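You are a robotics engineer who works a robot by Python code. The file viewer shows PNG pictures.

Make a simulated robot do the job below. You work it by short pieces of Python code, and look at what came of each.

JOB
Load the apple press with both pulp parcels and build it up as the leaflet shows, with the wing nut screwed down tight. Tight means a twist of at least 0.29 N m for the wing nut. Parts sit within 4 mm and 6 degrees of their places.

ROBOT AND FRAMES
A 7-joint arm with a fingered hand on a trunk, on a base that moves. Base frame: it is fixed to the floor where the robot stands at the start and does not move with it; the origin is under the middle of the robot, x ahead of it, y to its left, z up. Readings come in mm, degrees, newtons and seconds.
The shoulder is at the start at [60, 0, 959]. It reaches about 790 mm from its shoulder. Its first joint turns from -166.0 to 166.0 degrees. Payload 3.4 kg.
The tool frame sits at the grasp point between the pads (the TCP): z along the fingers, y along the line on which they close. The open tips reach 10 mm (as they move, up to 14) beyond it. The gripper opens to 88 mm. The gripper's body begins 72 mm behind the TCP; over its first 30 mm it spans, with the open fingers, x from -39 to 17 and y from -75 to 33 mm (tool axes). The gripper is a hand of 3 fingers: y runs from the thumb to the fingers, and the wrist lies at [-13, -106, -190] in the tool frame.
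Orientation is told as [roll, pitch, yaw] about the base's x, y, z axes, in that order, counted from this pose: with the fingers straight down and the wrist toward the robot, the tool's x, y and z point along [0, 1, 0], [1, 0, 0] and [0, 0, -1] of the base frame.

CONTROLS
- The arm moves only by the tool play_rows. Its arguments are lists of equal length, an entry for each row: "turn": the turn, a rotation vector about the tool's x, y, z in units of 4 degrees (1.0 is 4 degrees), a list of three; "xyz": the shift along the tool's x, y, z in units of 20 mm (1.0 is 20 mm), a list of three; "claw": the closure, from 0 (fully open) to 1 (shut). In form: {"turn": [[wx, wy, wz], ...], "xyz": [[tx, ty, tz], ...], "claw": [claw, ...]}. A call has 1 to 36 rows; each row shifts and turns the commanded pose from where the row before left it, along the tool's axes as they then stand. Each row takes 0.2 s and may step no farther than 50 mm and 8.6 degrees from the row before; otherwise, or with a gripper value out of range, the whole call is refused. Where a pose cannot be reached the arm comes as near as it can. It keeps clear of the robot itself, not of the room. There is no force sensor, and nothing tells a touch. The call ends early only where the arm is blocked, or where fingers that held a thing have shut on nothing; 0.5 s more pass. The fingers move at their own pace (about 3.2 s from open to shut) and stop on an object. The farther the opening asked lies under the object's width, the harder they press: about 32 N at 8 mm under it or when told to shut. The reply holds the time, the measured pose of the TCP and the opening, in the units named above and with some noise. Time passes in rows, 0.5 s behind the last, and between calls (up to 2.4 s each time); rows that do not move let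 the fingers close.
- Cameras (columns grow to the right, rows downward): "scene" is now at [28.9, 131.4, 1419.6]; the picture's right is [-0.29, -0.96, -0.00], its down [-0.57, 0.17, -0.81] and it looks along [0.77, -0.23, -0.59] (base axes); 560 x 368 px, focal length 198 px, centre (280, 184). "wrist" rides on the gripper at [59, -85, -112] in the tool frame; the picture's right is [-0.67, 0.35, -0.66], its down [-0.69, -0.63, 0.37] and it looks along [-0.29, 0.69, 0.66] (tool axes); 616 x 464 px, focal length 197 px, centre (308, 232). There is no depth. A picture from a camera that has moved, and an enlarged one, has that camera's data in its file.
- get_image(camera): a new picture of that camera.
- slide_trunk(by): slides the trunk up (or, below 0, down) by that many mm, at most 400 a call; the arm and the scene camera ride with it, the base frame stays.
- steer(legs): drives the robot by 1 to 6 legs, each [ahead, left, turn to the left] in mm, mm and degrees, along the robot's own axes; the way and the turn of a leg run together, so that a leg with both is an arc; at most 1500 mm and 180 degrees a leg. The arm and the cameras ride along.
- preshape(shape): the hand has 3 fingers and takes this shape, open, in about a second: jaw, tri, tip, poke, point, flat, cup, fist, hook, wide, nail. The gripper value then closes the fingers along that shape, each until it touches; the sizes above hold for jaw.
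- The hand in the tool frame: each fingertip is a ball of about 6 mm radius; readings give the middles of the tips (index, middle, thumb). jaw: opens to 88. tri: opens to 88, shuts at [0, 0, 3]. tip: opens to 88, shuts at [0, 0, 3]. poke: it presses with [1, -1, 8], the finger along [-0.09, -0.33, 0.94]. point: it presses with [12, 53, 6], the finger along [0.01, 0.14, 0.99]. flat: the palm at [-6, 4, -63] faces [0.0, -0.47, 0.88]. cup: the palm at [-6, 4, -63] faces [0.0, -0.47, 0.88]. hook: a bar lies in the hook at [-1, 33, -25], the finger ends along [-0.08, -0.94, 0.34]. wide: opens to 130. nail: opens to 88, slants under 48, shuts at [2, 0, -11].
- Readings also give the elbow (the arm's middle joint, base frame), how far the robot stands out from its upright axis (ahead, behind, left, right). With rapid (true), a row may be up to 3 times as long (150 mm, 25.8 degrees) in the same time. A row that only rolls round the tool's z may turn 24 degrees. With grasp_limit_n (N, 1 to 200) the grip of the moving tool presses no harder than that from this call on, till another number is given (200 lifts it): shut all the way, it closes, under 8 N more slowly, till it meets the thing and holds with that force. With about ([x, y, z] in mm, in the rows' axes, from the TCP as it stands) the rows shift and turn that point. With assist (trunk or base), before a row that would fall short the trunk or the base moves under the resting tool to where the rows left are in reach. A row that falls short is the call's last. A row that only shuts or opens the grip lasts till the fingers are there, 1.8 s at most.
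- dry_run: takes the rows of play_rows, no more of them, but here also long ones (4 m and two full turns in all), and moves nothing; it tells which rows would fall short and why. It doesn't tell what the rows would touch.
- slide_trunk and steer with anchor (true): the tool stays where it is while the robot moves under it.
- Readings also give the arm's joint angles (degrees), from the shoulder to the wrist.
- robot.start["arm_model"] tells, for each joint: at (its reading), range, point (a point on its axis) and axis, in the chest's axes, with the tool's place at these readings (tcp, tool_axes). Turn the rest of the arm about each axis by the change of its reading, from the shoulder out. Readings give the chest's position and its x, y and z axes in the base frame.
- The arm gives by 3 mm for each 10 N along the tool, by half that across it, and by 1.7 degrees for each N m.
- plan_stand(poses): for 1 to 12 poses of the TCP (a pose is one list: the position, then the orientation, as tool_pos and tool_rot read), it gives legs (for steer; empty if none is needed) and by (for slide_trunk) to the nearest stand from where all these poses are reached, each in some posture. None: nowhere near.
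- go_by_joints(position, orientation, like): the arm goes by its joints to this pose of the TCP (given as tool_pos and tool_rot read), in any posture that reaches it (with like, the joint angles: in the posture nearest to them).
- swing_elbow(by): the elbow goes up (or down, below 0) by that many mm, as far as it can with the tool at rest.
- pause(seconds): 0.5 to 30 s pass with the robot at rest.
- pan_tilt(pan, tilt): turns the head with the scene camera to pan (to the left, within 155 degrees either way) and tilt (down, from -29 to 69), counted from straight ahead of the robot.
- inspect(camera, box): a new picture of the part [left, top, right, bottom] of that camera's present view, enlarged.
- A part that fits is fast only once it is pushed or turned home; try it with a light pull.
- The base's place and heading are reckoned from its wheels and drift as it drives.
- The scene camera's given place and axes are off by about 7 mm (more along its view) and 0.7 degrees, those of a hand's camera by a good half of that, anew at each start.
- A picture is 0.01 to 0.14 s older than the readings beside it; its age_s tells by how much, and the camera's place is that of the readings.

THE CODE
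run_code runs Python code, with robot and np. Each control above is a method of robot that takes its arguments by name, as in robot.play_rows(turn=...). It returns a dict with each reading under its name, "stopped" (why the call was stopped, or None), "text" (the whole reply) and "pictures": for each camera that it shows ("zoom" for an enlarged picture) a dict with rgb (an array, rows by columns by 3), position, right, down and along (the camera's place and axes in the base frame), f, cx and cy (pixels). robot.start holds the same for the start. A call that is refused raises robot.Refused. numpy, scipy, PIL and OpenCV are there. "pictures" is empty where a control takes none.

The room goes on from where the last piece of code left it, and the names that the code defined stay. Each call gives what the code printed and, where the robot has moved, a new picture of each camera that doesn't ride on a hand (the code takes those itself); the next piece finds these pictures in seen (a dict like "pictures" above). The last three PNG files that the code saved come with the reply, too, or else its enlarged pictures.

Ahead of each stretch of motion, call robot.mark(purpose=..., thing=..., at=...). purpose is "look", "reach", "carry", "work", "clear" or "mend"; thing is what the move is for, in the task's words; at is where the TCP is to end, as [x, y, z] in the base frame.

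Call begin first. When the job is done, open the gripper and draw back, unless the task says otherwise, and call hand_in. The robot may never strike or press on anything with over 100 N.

Request:
begin()

```text
The code runs in /workdir/runs/start0.
time_s: 0.0
tool_pos: [271.7, -277.4, 1136.0]
tool_rot: [0.0, 0.0, 0.0]
gripper_width: 87.7
shape: jaw
fingertips: [[5.8, 49.4, 1.8], [-9.6, 51.0, 3.1], [-0.3, -49.9, 1.1]]
joint angles: [33.4, -5.3, -33.1, 81.1, 30.7, 87.5, -63.8]
elbow: [55.6, -17.8, 1219.6]
trunk travel left (down, up): [-432.0, 158.0]
robot x, y, heading: [-0.8, -0.8, 0.1]
stands out: [335.0, 245.0, 240.0, 337.0]
chest position: [-1.2, -0.2, 959.1]
chest axes: [[1.0, 0.0, 0.0008], [0.0, 1.0, -0.0002], [-0.0008, 0.0002, 1.0]]
head pan, tilt: [-16.6, 36.4]
at 0 s; pictures: scene
```

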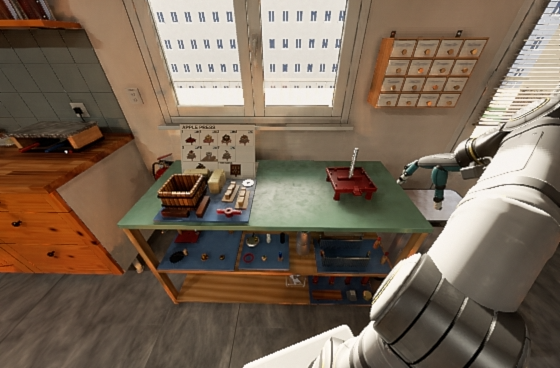

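```python
print(robot.start.keys())
print(robot.start['arm_model'])
print({k:v for k,v in robot.start['pictures']['scene'].items() if k!='rgb'})
a=robot.inspect(camera='scene',box=[170,115,270,185])
b=robot.inspect(camera='scene',box=[150,160,265,235])
c=robot.inspect(camera='scene',box=[310,140,400,210])
print(a['text'])
print(a['pictures']['zoom']['rgb'].shape)
```

```text
dict_keys(['stopped', 'text', 'time_s', 'tool_pos', 'tool_rot', 'gripper_width', 'shape', 'fingertips', 'joint angles', 'elbow', 'trunk travel left (down, up)', 'robot x, y, heading', 'stands out', 'chest position', 'chest axes', 'head pan, tilt', 'pictures', 'arm_model'])
{'at': [33.42, -5.32, -33.09, 81.13, 30.7, 87.47, -63.8], 'range': [[-164.0, 164.0], [-84.0, 118.0], [-147.0, 147.0], [2.0, 147.0], [-164.0, 164.0], [-115.0, 115.0], [-172.0, 172.0]], 'point': [[60.6, -0.1, -153.2], [60.7, -0.2, 0.3], [54.7, 3.8, 78.1], [54.3, -18.2, 262.2], [87.3, -100.8, 318.4], [167.4, -290.1, 366.9], [209.5, -290.1, 310.9]], 'axis': [[-0.0008, 0.0002, -1.0], [0.5507, 0.8347, -0.0003], [-0.0766, 0.0509, 0.9958], [0.9152, 0.3999, 0.05], [0.3791, -0.8964, 0.2298], [0.7171, 0.4416, 0.5393], [0.601, 0.0, -0.7992]], 'slides': [False, False, False, False, False, False, False], 'tcp': [273.1, -277.4, 177.0], 'tool_axes': [[-0.0001, 1.0, 0.0], [1.0, 0.0001, -0.001], [-0.001, 0.0, -1.0]]}
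{'position': array([  28.9,  131.4, 1419.6]), 'right': array([-2.864e-01, -9.581e-01, -1.000e-04]), 'down': array([-0.5677,  0.1698, -0.8056]), 'along': array([ 0.7718, -0.2307, -0.5925]), 'f': 197.6, 'cx': 280.0, 'cy': 184.0, 'age_s': 0.045}
5.26 times; it has an f, cx and cy of its own
(368, 560, 3)
at 0 s; pictures: 002_zoom.png, 003_zoom.png, 004_zoom.png
```

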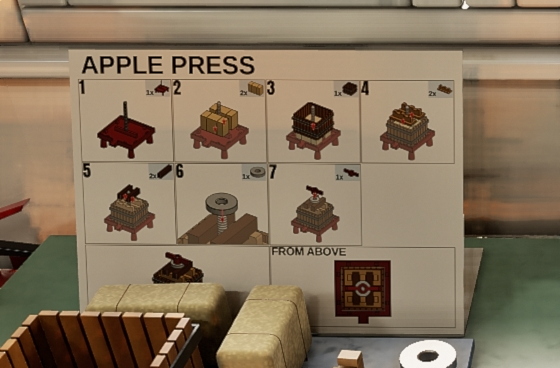

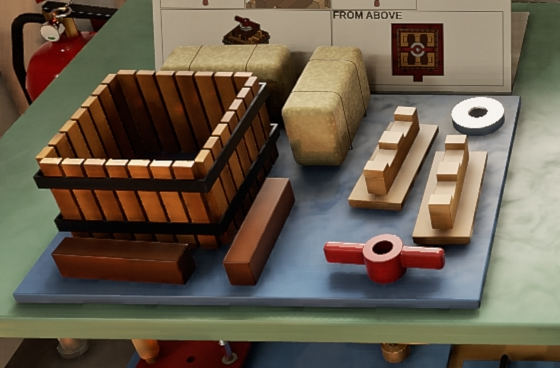

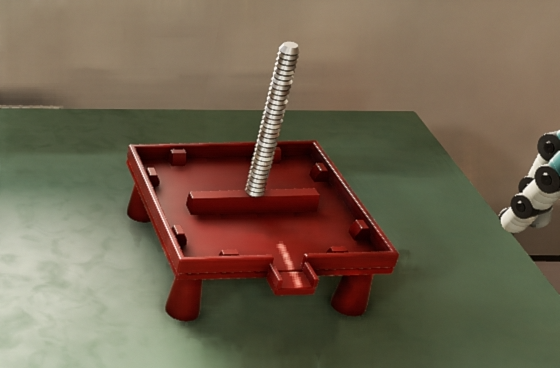

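```python
from PIL import Image
import cv2
def zoom(cam,box,name=None,scale=2):
    r=robot.inspect(camera=cam,box=[float(v) for v in box])
    p=r['pictures']['zoom']
    if name:
        im=Image.fromarray(p['rgb']); im.resize((im.width*scale,im.height*scale),Image.LANCZOS).save(name)
    return p
p1=zoom('scene',[183,128,222,153],'a.png')
p2=zoom('scene',[217,128,256,153],'b.png')
p3=zoom('scene',[183,143,256,182],'c.png')
print({k:v for k,v in p1.items() if k!='rgb'})
```

```text
{'position': array([  28.9,  131.4, 1419.6]), 'right': array([-2.864e-01, -9.581e-01, -1.000e-04]), 'down': array([-0.5677,  0.1698, -0.8056]), 'along': array([ 0.7718, -0.2307, -0.5925]), 'f': 2836.8, 'cx': 1392.8, 'cy': 808.6, 'age_s': 0.045}
at 0 s; pictures: a.png, b.png, c.png
```

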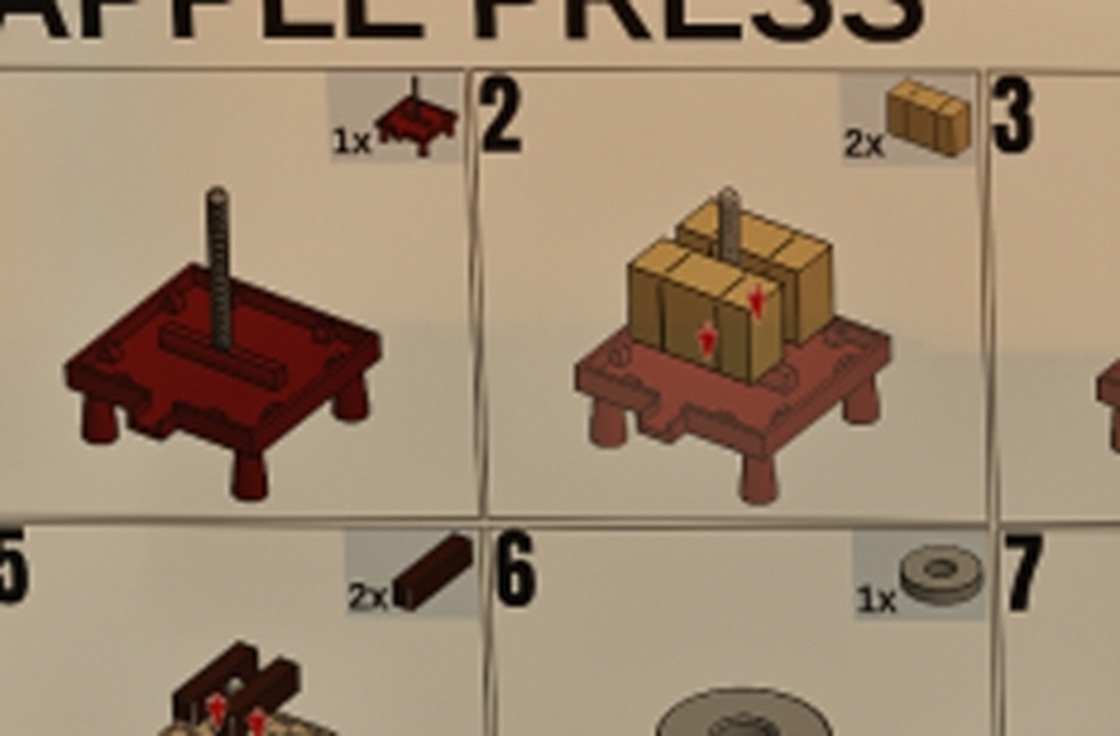

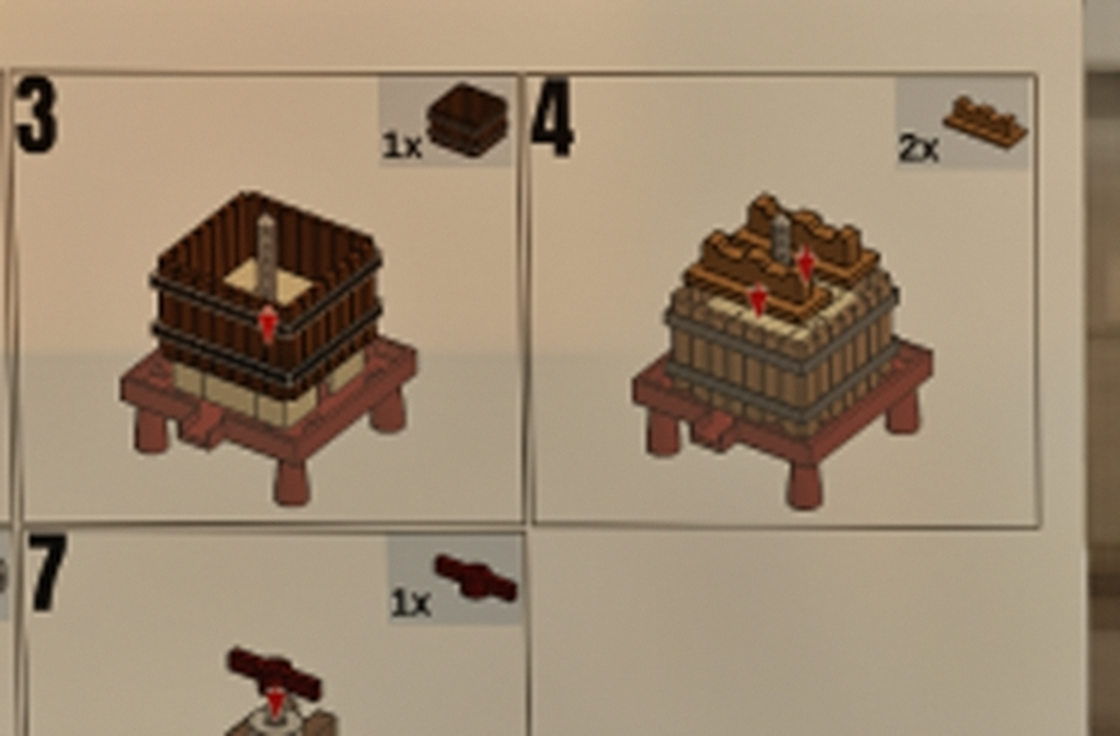

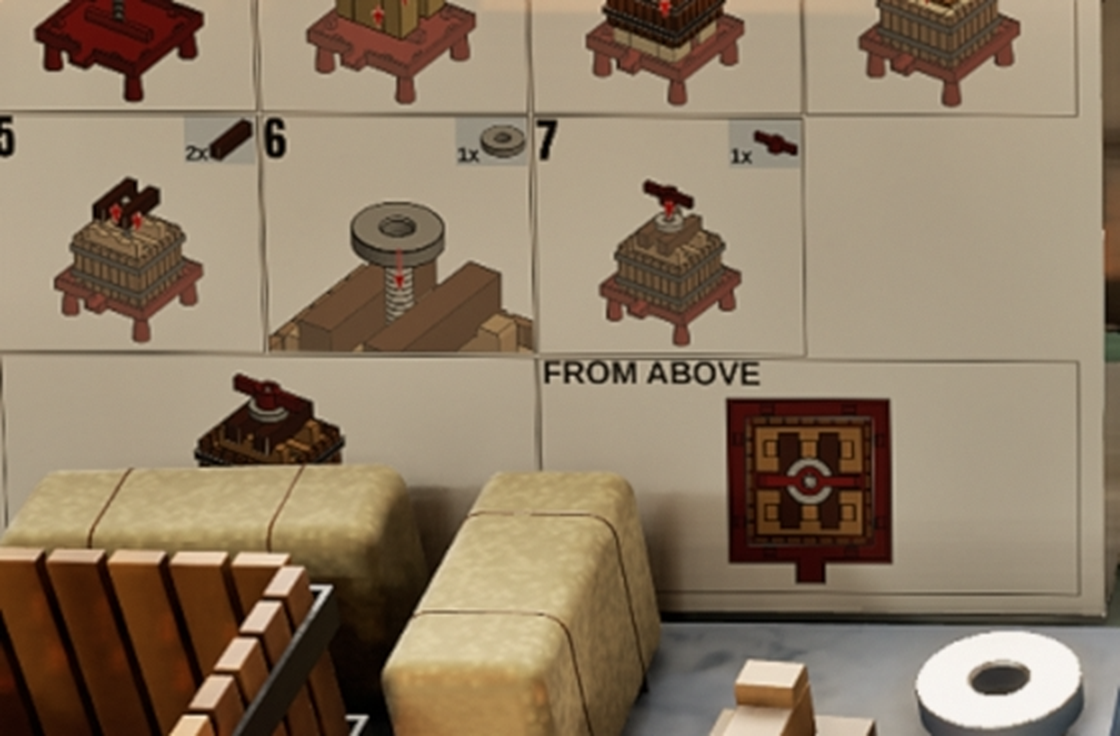

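```python
p1=zoom('scene',[222,162,252,181],'a.png')
p2=zoom('scene',[183,146,234,168],'b.png')
w=robot.get_image(camera='wrist')
print(w['text'])
pw=w['pictures']['wrist']
Image.fromarray(pw['rgb']).resize((1232,928),Image.LANCZOS).save('c.png')
print({k:v for k,v in pw.items() if k!='rgb'})
```

```text
taken
{'position': array([ 185.9, -217.4, 1246.1]), 'right': array([ 0.3482, -0.6709,  0.6547]), 'down': array([-0.6291, -0.685 , -0.3675]), 'along': array([ 0.6951, -0.2838, -0.6606]), 'f': 196.7, 'cx': 308.0, 'cy': 232.0, 'age_s': 0.042}
at 0 s; pictures: a.png, b.png, c.png
```

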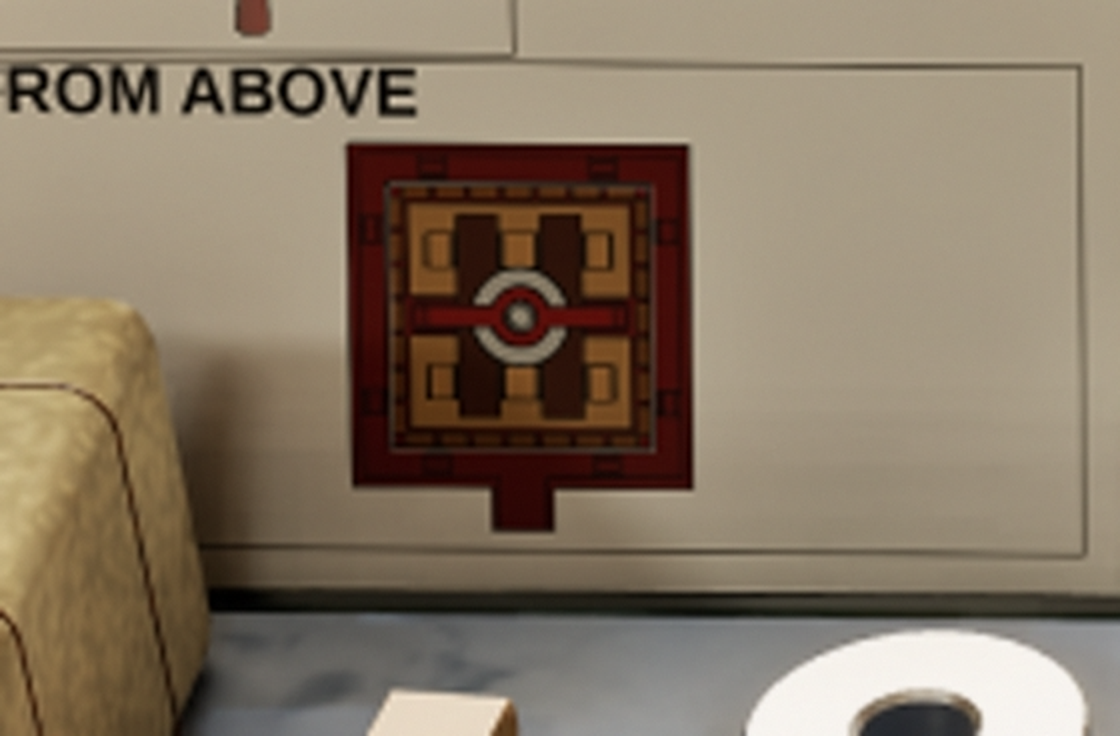

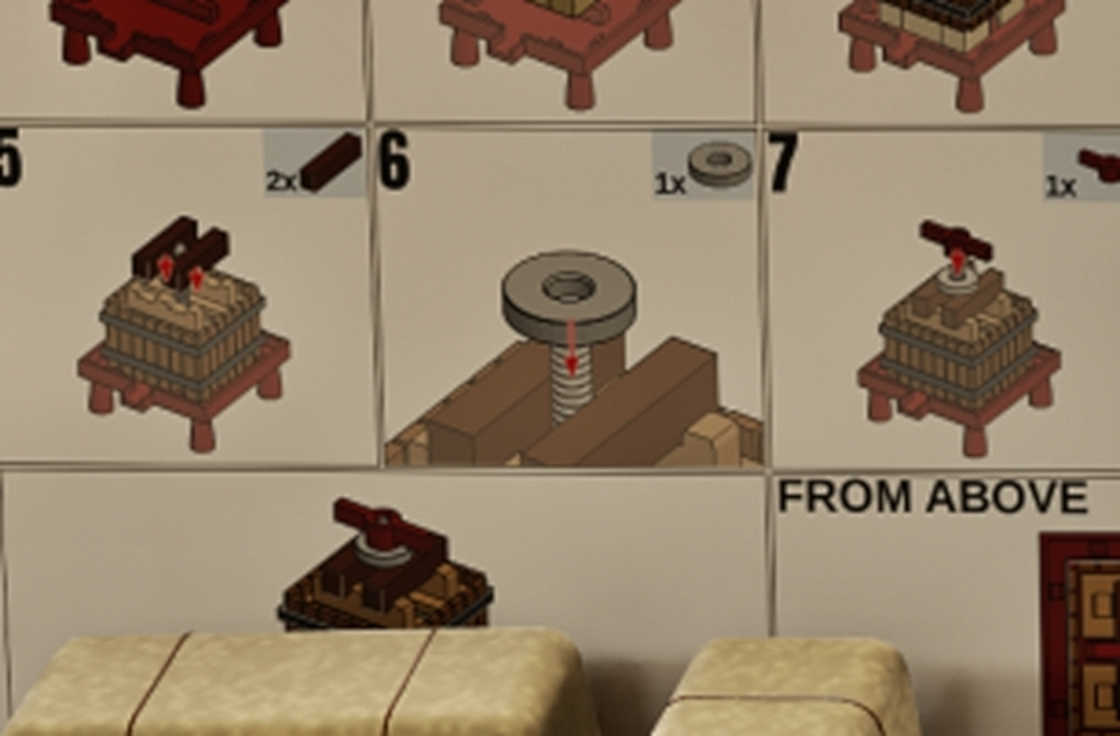

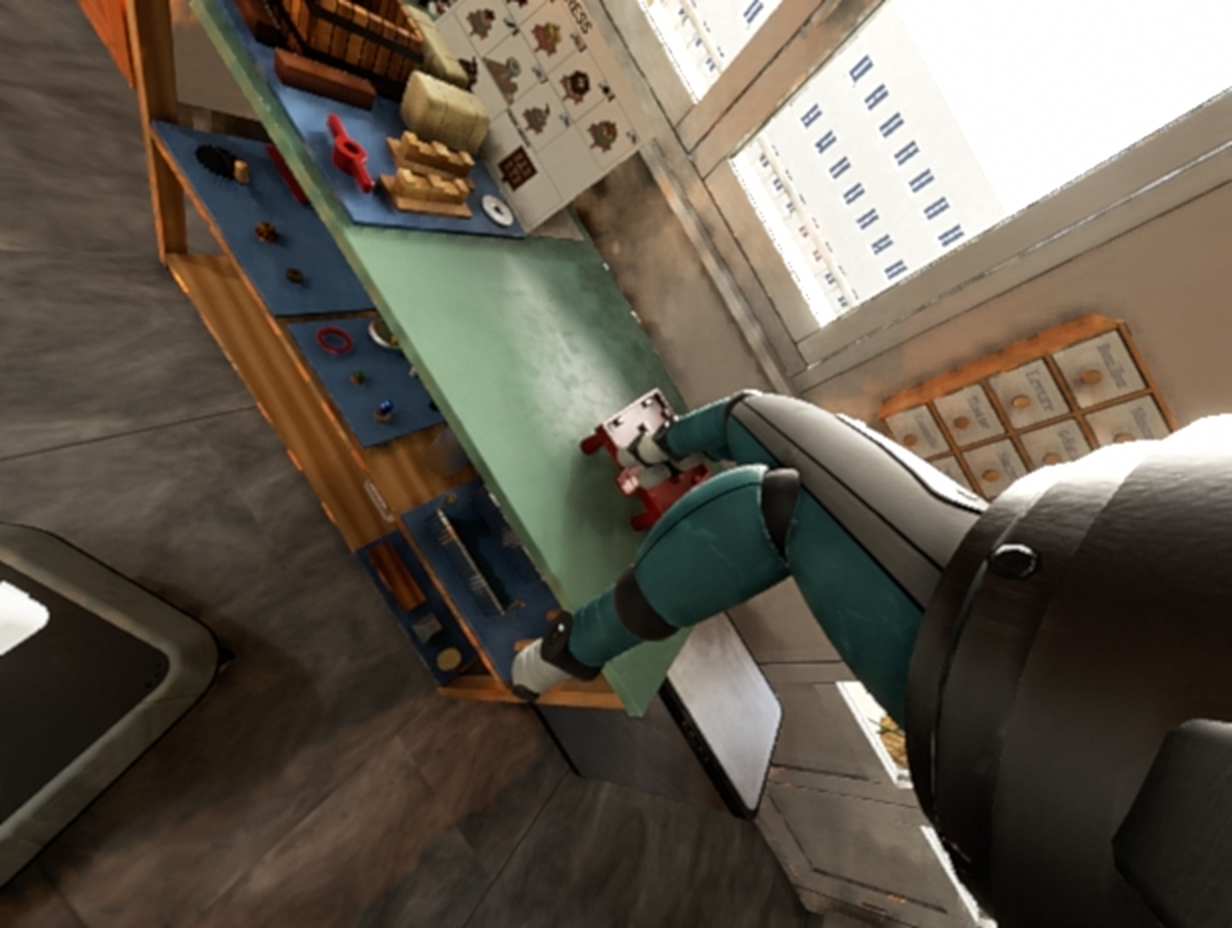

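```python
from scipy.spatial.transform import Rotation as Rot
from scipy.optimize import least_squares
def ray(p,u,v,s=1):
    d=np.array(p['along'])+np.array(p['right'])*(u/s-p['cx'])/p['f']+np.array(p['down'])*(v/s-p['cy'])/p['f']
    return np.array(p['position'],float),d/np.linalg.norm(d)
def onz(p,u,v,z,s=1):
    o,d=ray(p,u,v,s); return o+d*(z-o[2])/d[2]
def tri(*rays):
    A=np.zeros((3,3));b=np.zeros(3)
    for o,d in rays:
        M=np.eye(3)-np.outer(d,d);A+=M;b+=M@o
    x=np.linalg.solve(A,b)
    return x,[round(float(np.linalg.norm(np.cross(x-o,d))),1) for o,d in rays]
def proj(p,X,s=1):
    X=np.atleast_2d(np.array(X,float))-p['position']
    z=X@p['along']
    return np.stack([(X@p['right']/z*p['f']+p['cx'])*s,(X@p['down']/z*p['f']+p['cy'])*s],1)
np.set_printoptions(precision=1,suppress=True,linewidth=150)
ps=robot.start['pictures']['scene']; pb=b['pictures']['zoom']; pc=c['pictures']['zoom']
print('washer',tri(ray(pb,477,111),ray(pw,498,210,2)))
print('nut',tri(ray(pb,383,246),ray(pw,352,152,2)))
print('mat fr',tri(ray(pb,480,301),ray(pw,353,220,2)))
print('mat br',tri(ray(pb,520,96),ray(pw,524,234,2)))
print('table fr',tri(ray(ps,434,228),ray(pw,644,712,2)))
pwz=zoom('wrist',[130,0,290,130],'a.png')
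```

```text
washer (array([919.6,  48.2, 787.4]), [2.3, 2.3])
nut (array([705.4, 167.1, 807.3]), [1.1, 1.1])
mat fr (array([632.4,  92.2, 787.9]), [1.6, 1.6])
mat br (array([944.1,  -5.3, 780.8]), [2.3, 2.3])
table fr (array([ 351.1, -596.4,  823.7]), [4.4, 4.4])
at 0 s; pictures: a.png
```

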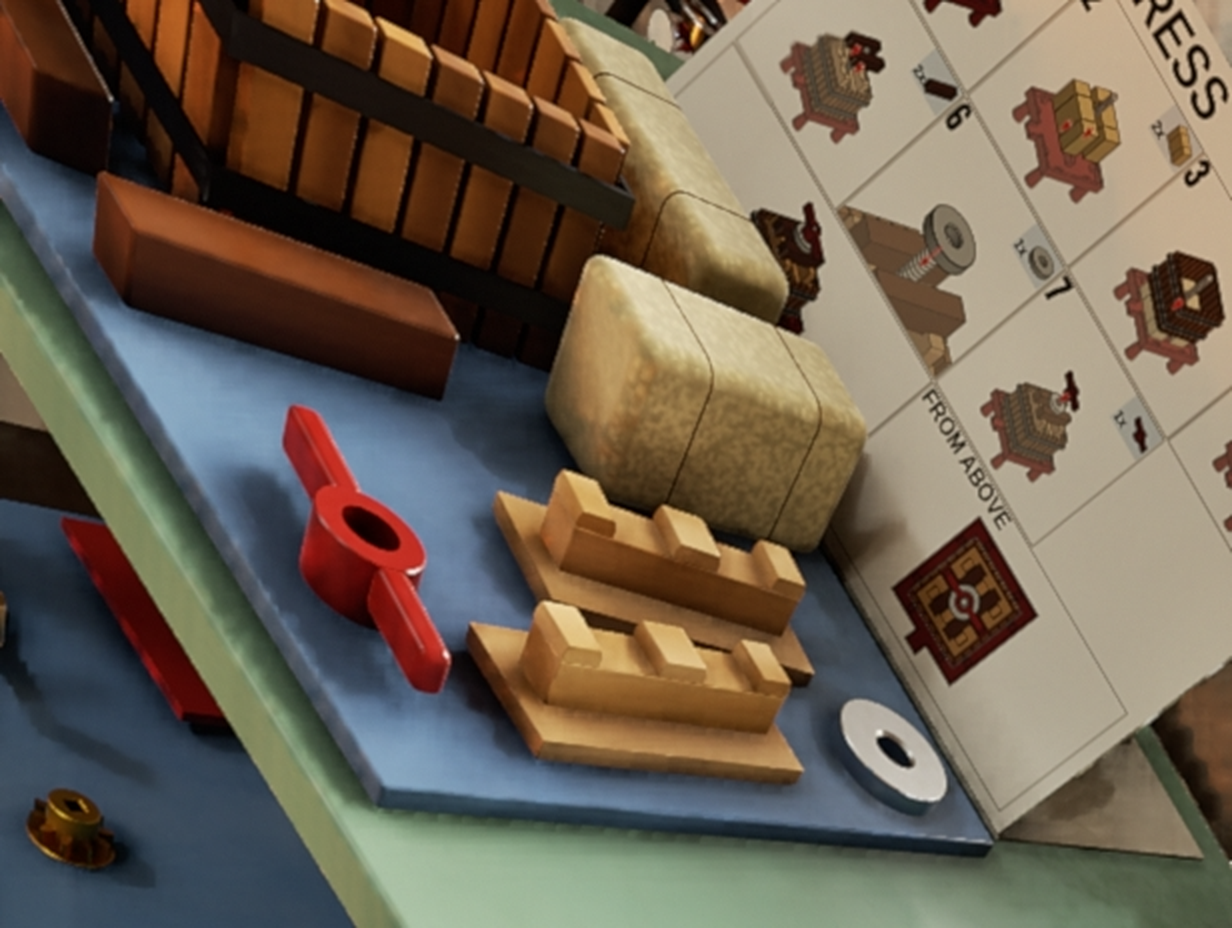

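```python
for n,(u,v) in dict(fl=(118,223),fr=(434,228),br=(381,161),bl=(172,161)).items(): print(n,onz(ps,u,v,775))
for n,(u,v,z) in dict(matfl=(14,296,783),matfr=(480,301,783),matbr=(520,96,783),washer=(477,111,793),nut=(383,246,812),p1=(325,72,855),p2=(230,55,855),basket_fl=(40,160,875),basket_fr=(205,163,875),basket_br=(259,72,875),basket_bl=(108,71,875)).items(): print(n,onz(pb,u,v,z))
for n,(u,v,z) in dict(footfl=(183,312,775),footfr=(350,308,775),fl=(177,260,835),fr=(398,252,835),br=(316,141,835),bl=(129,145,835),rod=(256,192,835)).items(): print(n,onz(pc,u,v,z))
print('table legs', onz(ps,177,302,0), onz(ps,243,365,200))
pp=zoom('scene',[100,190,440,368],'a.png')
pp2=zoom('wrist',[270,180,380,280],'b.png')
```

```text
fl [796.3 636.1 775. ]
fr [ 381.4 -653.2  775. ]
br [ 922.5 -825.2  775. ]
bl [1314.3  484.5  775. ]
matfl [759.9 489.7 783. ]
matfr [634.8  92.1 783. ]
matbr [937.1  -4.1 783. ]
washer [907.9  49.5 793. ]
nut [698.6 166.9 812. ]
p1 [937.3 200.6 855. ]
p2 [1001.4  298.3  855. ]
basket_fl [830.8 450.2 875. ]
basket_fr [783.6 307.3 875. ]
basket_br [924.4 262.8 875. ]
basket_bl [970.7 411.  875. ]
footfl [ 664.2 -352.5  775. ]
footfr [ 623.9 -507.7  775. ]
fl [ 671.5 -339.   835. ]
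fr [ 623.7 -540.9  835. ]
br [ 814.9 -587.4  835. ]
bl [ 865.2 -390.5  835. ]
rod [ 747.8 -470.5  835. ]
table legs [798.6 620.8   0. ] [308.9 227.  200. ]
at 0 s; pictures: a.png, b.png
```

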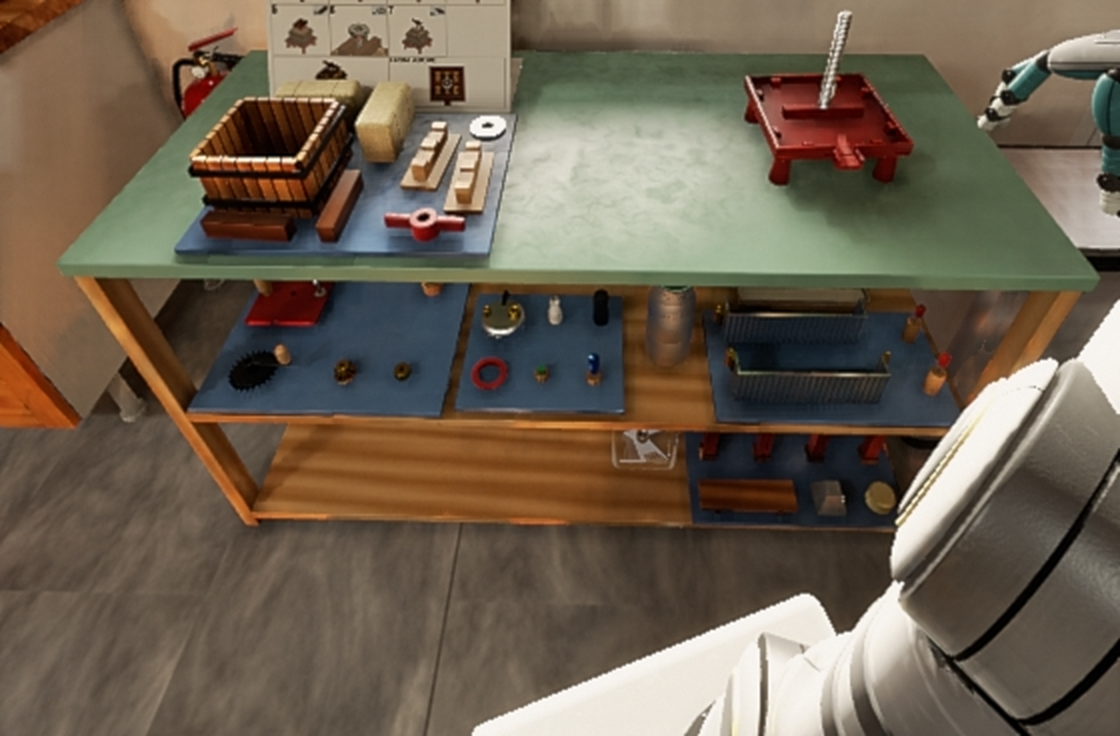

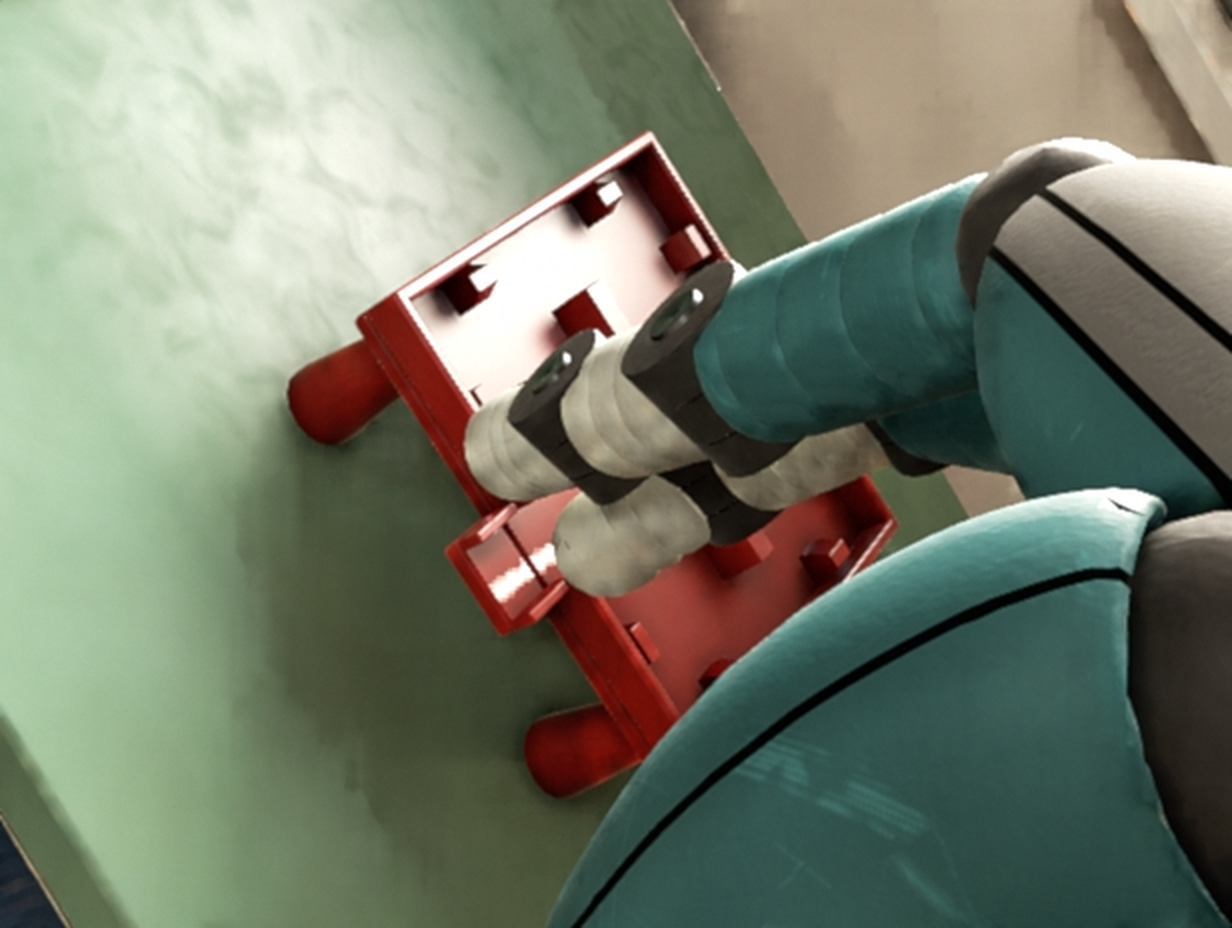

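```python
AM=robot.start['arm_model']
q0=np.array(AM['at']);PT=np.array(AM['point']);AX=np.array(AM['axis']);AX/=np.linalg.norm(AX,axis=1)[:,None];RG=np.array(AM['range'])
R0=np.array([[0,1,0],[1,0,0],[0,0,-1]],float).T
def fk(q,all=False):
    R=np.eye(3);t=np.zeros(3);pts=[]
    for i in range(7):
        pts.append(R@PT[i]+t)
        Ri=Rot.from_rotvec(AX[i]*np.radians(q[i]-q0[i])).as_matrix()
        t=t+R@(PT[i]-Ri@PT[i]);R=R@Ri
    out=(R@np.array(AM['tcp'])+t,R@np.array(AM['tool_axes']).T)
    return out+(np.array(pts),) if all else out
def RM(rpy): return Rot.from_euler('xyz',rpy,degrees=True).as_matrix()@R0
def RPY(R): return Rot.from_matrix(R@R0.T).as_euler('xyz',degrees=True)
for e in (2,10,20,30,40,50,60,80):
    q=q0.copy();q[3]=e;p,R,pts=fk(q,True);print(e,np.linalg.norm(pts[5]-pts[1]))
for z in (0,100,200,300,700): print(z,onz(pw,228,655,z,2),onz(pw,0,524,z,2),onz(pw,0,888,z,2),'|',onz(ps,345,324,z),onz(ps,243,366,z))
pp2=zoom('wrist',[0,230,200,464],'a.png',1)
pp=zoom('scene',[390,120,520,220],'b.png')
print(robot.plan_stand(poses=[[937,200,845,0,0,72]]))
print(robot.plan_stand(poses=[[748,-470,950,0,0,-103]]))
```

```text
2 572.1315417350742
10 574.830451309899
20 574.2954066372557
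30 569.4228485825471
40 560.2507248470322
50 546.8505516193457
60 529.3270240607073
80 482.4912972277338
0 [ 224.7 -179.4    0. ] [224.5 256.4   0. ] [-130.2 -200.4    0. ] | [ 364.9 -387.9    0. ] [350.7 243.2   0. ]
100 [ 221.6 -182.4  100. ] [221.4 218.4 100. ] [-104.9 -201.7  100. ] | [ 341.3 -351.3  100. ] [328.1 235.3 100. ]
200 [ 218.5 -185.5  200. ] [218.3 180.3 200. ] [ -79.5 -203.1  200. ] | [ 317.6 -314.8  200. ] [305.4 227.4 200. ]
300 [ 215.4 -188.5  300. ] [215.2 142.3 300. ] [ -54.1 -204.5  300. ] | [ 293.9 -278.2  300. ] [282.7 219.6 300. ]
700 [ 202.9 -200.7  700. ] [202.8  -9.8 700. ] [  47.4 -209.9  700. ] | [ 199.2 -131.8  700. ] [192.  188.1 700. ]
{'stopped': None, 'text': 'legs: [[375.0, 225.0, 0.0], [0.0, 0.0, -15.0]]\nby: 100.0', 'legs': [[375.0, 225.0, 0.0], [0.0, 0.0, -15.0]], 'by': 100.0, 'pictures': {}}
{'stopped': None, 'text': 'legs: [[225.0, -150.0, 0.0], [0.0, 0.0, -15.0]]\nby: 100.0', 'legs': [[225.0, -150.0, 0.0], [0.0, 0.0, -15.0]], 'by': 100.0, 'pictures': {}}
at 0 s; pictures: scene, a.png, b.png
```

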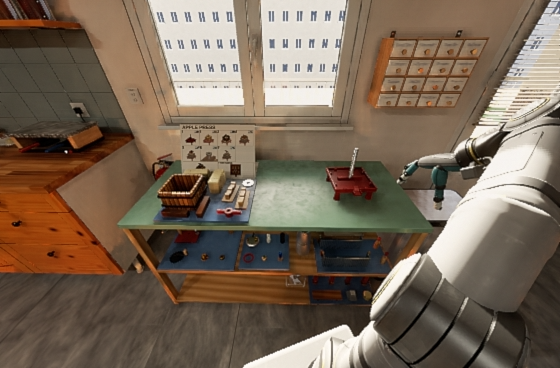

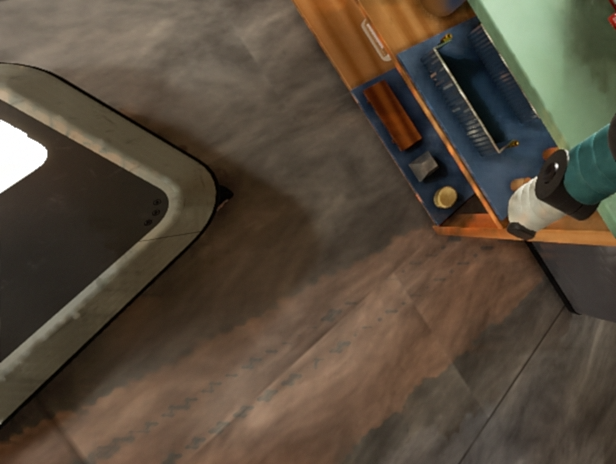

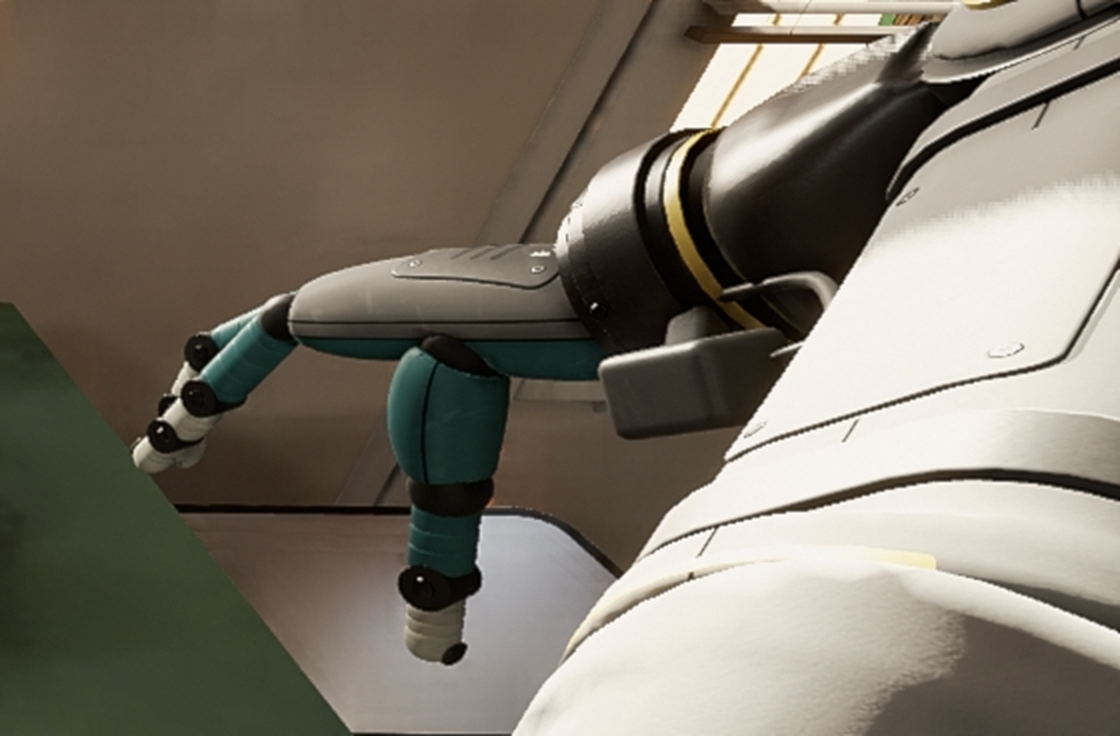

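```python
import time,pickle
SZ={'scene':(560,368),'wrist':(616,464)}
V={}
ST={'r':robot.start}
def hires(cam,box,name,S=6):
    W,H=SZ[cam];tw,th=int(W/S),int(H/S)
    l,t,r,bm=[int(v) for v in box]
    l=max(l,0);t=max(t,0);r=min(r,W);bm=min(bm,H)
    base=robot.get_image(camera=cam)['pictures'][cam]
    f=base['f']*S;cx=(base['cx']-l)*S;cy=(base['cy']-t)*S
    out=np.zeros(((bm-t)*S,(r-l)*S,3),np.float32);wt=np.zeros(out.shape[:2],np.float32)
    nx=max(1,int(np.ceil((r-l-6)/(tw-6))));ny=max(1,int(np.ceil((bm-t-6)/(th-6))))
    for x in np.linspace(l,max(l,r-tw),nx):
        for y in np.linspace(t,max(t,bm-th),ny):
            x0=min(int(round(x)),W-tw);y0=min(int(round(y)),H-th)
            p=robot.inspect(camera=cam,box=[x0,y0,x0+tw,y0+th])['pictures']['zoom']
            k=f/p['f']
            # continuous pixel coords (pixel i covers i..i+1)
            M=np.array([[k,0,cx-k*p['cx']+0.5*k-0.5],[0,k,cy-k*p['cy']+0.5*k-0.5]])
            h,w_=p['rgb'].shape[:2]
            ww=np.outer(np.minimum(np.minimum(np.arange(h)+1,h-np.arange(h)),30),np.minimum(np.minimum(np.arange(w_)+1,w_-np.arange(w_)),30)).astype(np.float32)
            a=cv2.warpAffine(p['rgb'].astype(np.float32),M,(out.shape[1],out.shape[0]),flags=cv2.INTER_CUBIC,borderMode=cv2.BORDER_REPLICATE)
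            m=cv2.warpAffine(ww,M,(out.shape[1],out.shape[0]))
            out+=a*m[...,None];wt+=m
    v=dict(base);v.update(rgb=np.clip(out/np.maximum(wt,1e-6)[...,None],0,255).astype(np.uint8),f=f,cx=cx,cy=cy,cam=cam,full=base,st={k:x for k,x in ST['r'].items() if k not in('pictures','text','arm_model')})
    V[name]=v
    return v
t=time.time()
hires('scene',[145,120,265,230],'s0m');hires('scene',[310,140,400,210],'s0p')
hires('wrist',[100,0,300,130],'w0m');hires('wrist',[275,185,377,275],'w0p')
hires('scene',[385,145,478,220],'s0h')
print(time.time()-t)
Image.fromarray(V['s0m']['rgb']).save('a.png')
```

```text
11.785947322845459
at 0 s; pictures: a.png
```

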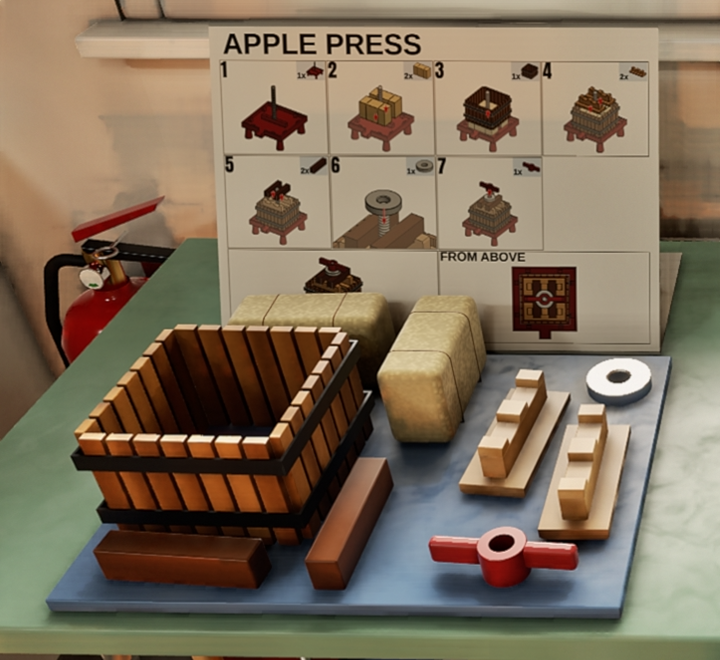

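```python
def show(r):
    ST['r']=r
    print('stopped:',r['stopped'],'| t',r['time_s'],'pos',r['tool_pos'],'rot',r['tool_rot'],'w',r['gripper_width'],'\n q',r['joint angles'],'base',r['robot x, y, heading'],'chest',r['chest position'],'tips',r['fingertips'])
    return r
robot.mark(purpose='reach',thing='first pulp parcel',at=[502,-274,1236])
r=show(robot.steer(legs=[[311,123,-17.8]]))
r=show(robot.slide_trunk(by=100))
r=show(robot.pan_tilt(pan=-8,tilt=52))
print(r['text'])
```

```text
stopped: None | t 2.5 pos [500.7, -272.1, 1134.8] rot [0.0, 0.0, -17.6] w 87.7 
 q [33.4, -5.3, -33.1, 81.2, 30.7, 87.4, -63.8] base [327.4, 71.8, -17.9] chest [325.3, 74.3, 959.0] tips [[5.8, 49.4, 1.8], [-9.6, 51.0, 3.1], [-0.3, -49.9, 1.1]]
stopped: None | t 4.1 pos [500.5, -273.9, 1234.4] rot [0.0, 0.1, -17.6] w 87.7 
 q [32.7, -5.4, -33.7, 81.5, 30.6, 87.2, -63.9] base [327.2, 71.7, -17.8] chest [325.3, 74.1, 1058.3] tips [[5.8, 49.4, 1.8], [-9.6, 51.0, 3.1], [-0.3, -49.9, 1.1]]
stopped: None | t 5.3 pos [500.6, -271.8, 1235.5] rot [0.0, 0.0, -17.5] w 87.7 
 q [32.7, -5.4, -33.8, 81.2, 30.7, 87.3, -63.9] base [327.2, 71.7, -17.8] chest [325.4, 74.1, 1057.8] tips [[5.8, 49.4, 1.8], [-9.6, 51.0, 3.1], [-0.3, -49.9, 1.1]]
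time_s: 5.3
tool_pos: [500.6, -271.8, 1235.5]
tool_rot: [0.0, 0.0, -17.5]
gripper_width: 87.7
shape: jaw
fingertips: [[5.8, 49.4, 1.8], [-9.6, 51.0, 3.1], [-0.3, -49.9, 1.1]]
joint angles: [32.7, -5.4, -33.8, 81.2, 30.7, 87.3, -63.9]
elbow: [373.8, 43.0, 1322.0]
trunk travel left (down, up): [-532.0, 58.0]
robot x, y, heading: [327.2, 71.7, -17.8]
stands out: [335.0, 270.0, 248.0, 337.0]
chest position: [325.4, 74.1, 1057.8]
chest axes: [[0.953, -0.3031, 0.0008], [0.3031, 0.953, -0.0002], [-0.0007, 0.0004, 1.0]]
head pan, tilt: [-8.0, 52.0]
at 5 s; pictures: scene
```

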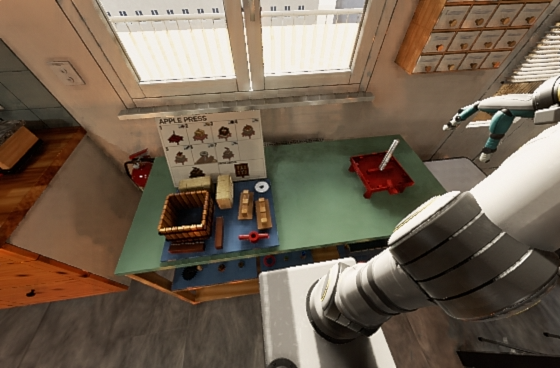

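```python
hires('scene',[145,108,285,262],'s1m');hires('scene',[335,130,428,208],'s1p');hires('scene',[435,100,528,165],'s1h')
def save(v,name,box=None,s=2,gamma=1.0):
    if isinstance(v,str): v=V[v]
    a=v['rgb']
    if gamma!=1: a=(255*(a/255.)**gamma).astype(np.uint8)
    im=Image.fromarray(a)
    if box: im=im.crop(box)
    im.resize((int(im.width*s),int(im.height*s)),Image.LANCZOS).save(name)
save('s1m','a.png',(0,360,840,924));save('s1p','b.png')
w=robot.get_image(camera='wrist')['pictures']['wrist'];save(w,'c.png')
print({k:v for k,v in V['s1m']['full'].items() if k!='rgb'})
```

```text
{'position': array([ 388.3,  208.3, 1495.6]), 'right': array([-0.4, -0.9,  0. ]), 'down': array([-0.7,  0.3, -0.6]), 'along': array([ 0.6, -0.3, -0.8]), 'f': 197.6, 'cx': 280.0, 'cy': 184.0, 'age_s': 0.04}
at 5 s; pictures: a.png, b.png, c.png
```

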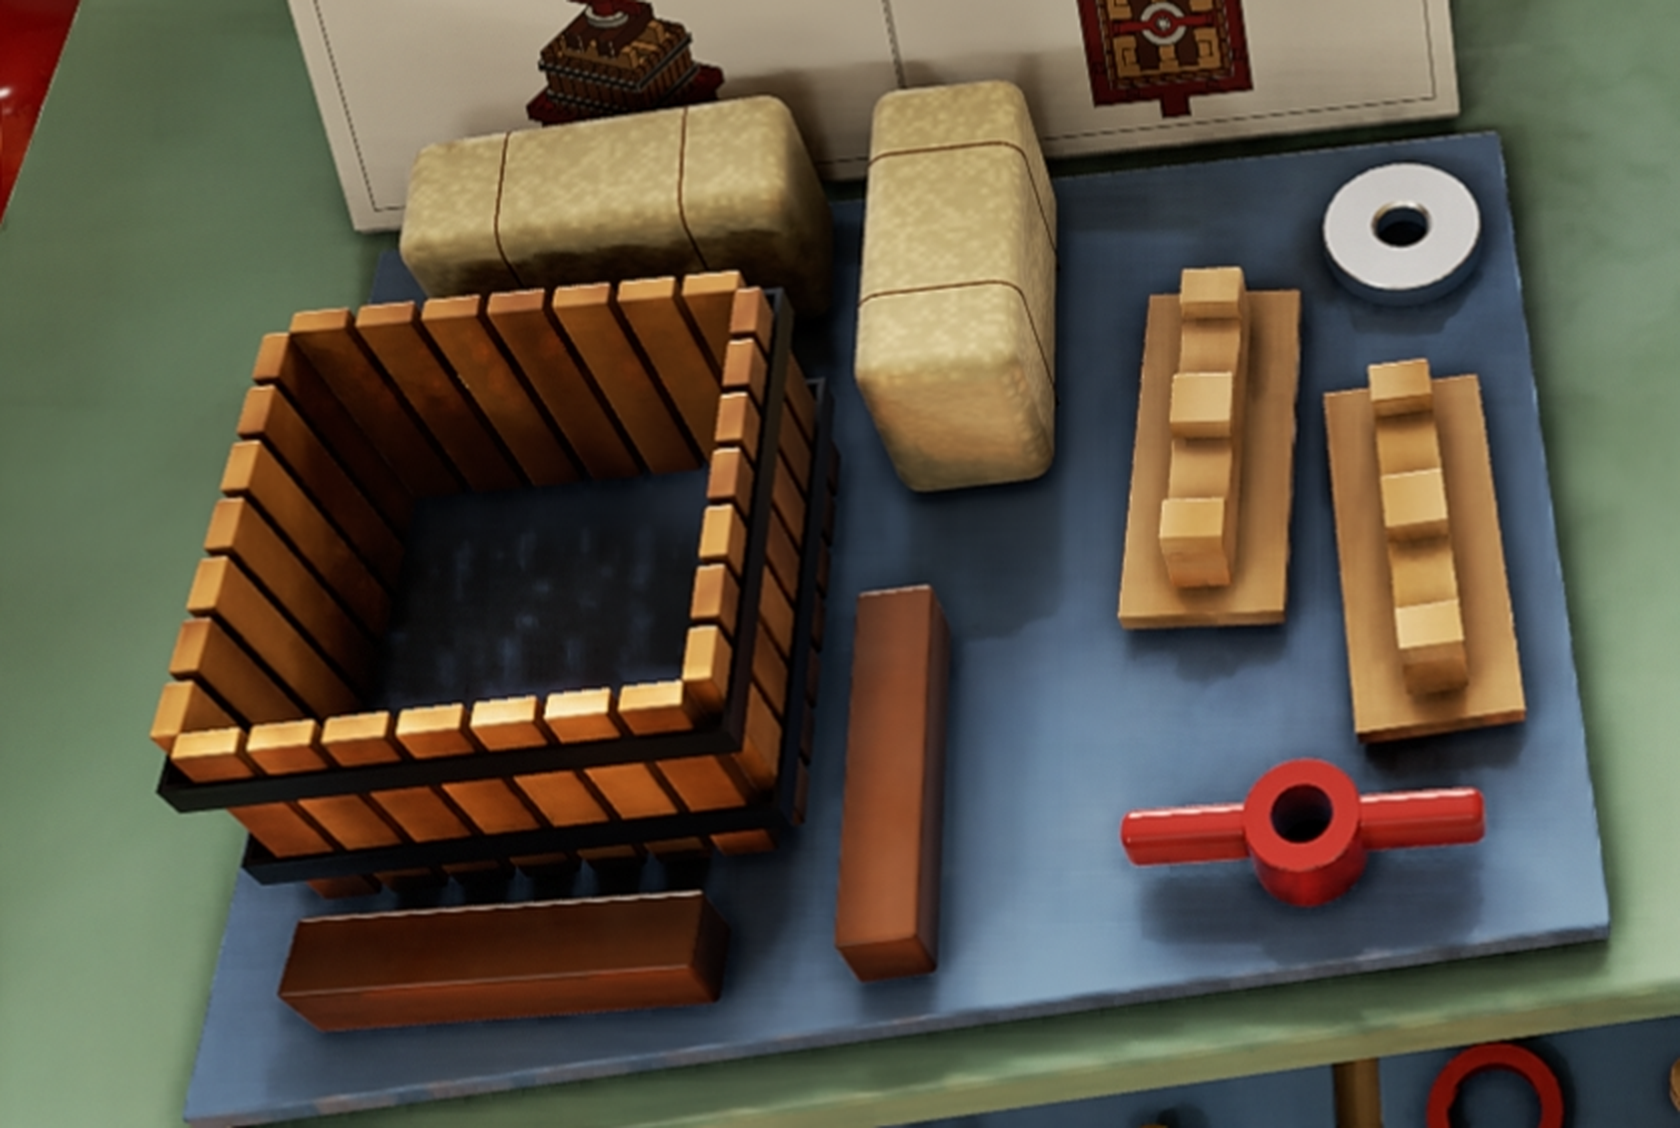

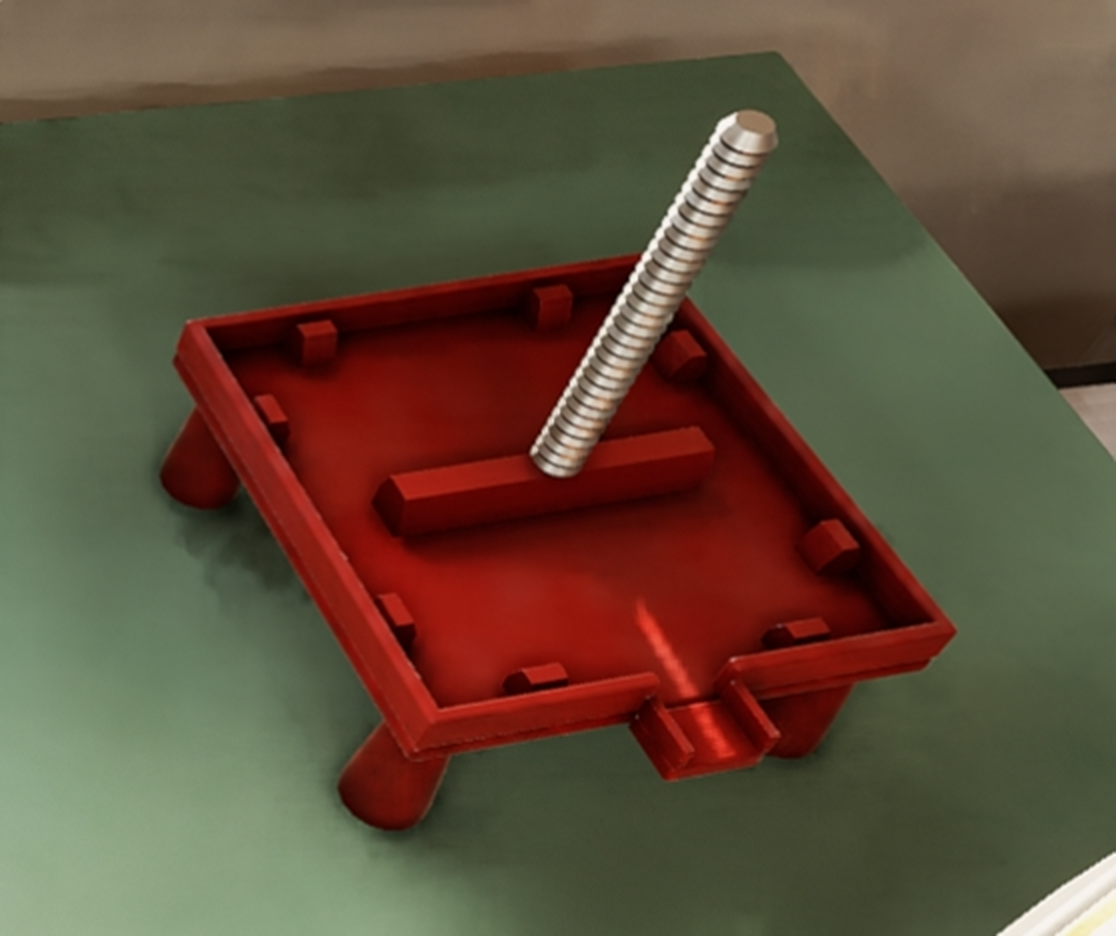

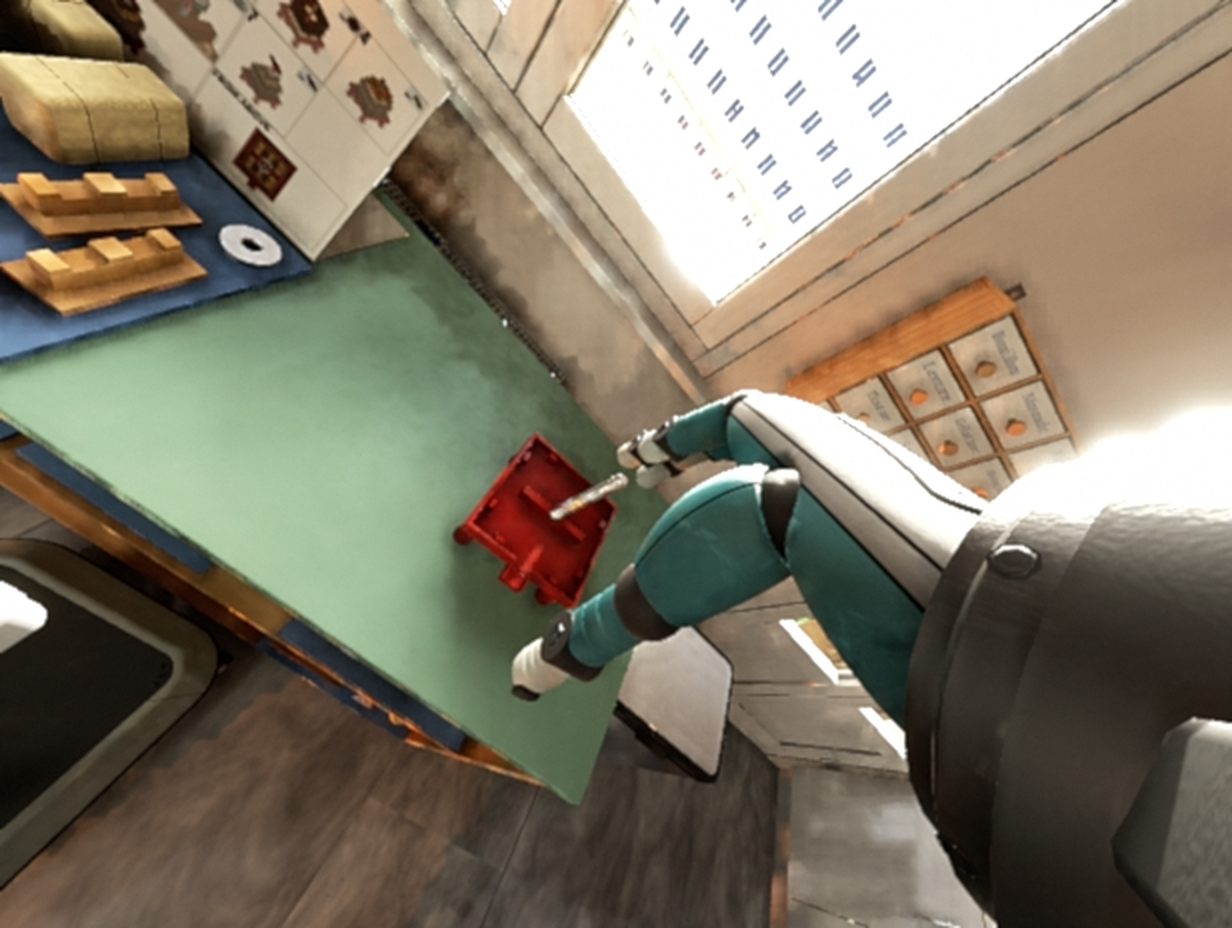

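```python
hires('wrist',[218,210,322,310],'w1p');hires('wrist',[0,10,230,190],'w1m')
save('w1p','a.png',gamma=0.8);save('w1m','b.png',s=1);save('s0p','c.png',gamma=0.8)
```

```text
at 5 s; pictures: a.png, b.png, c.png
```

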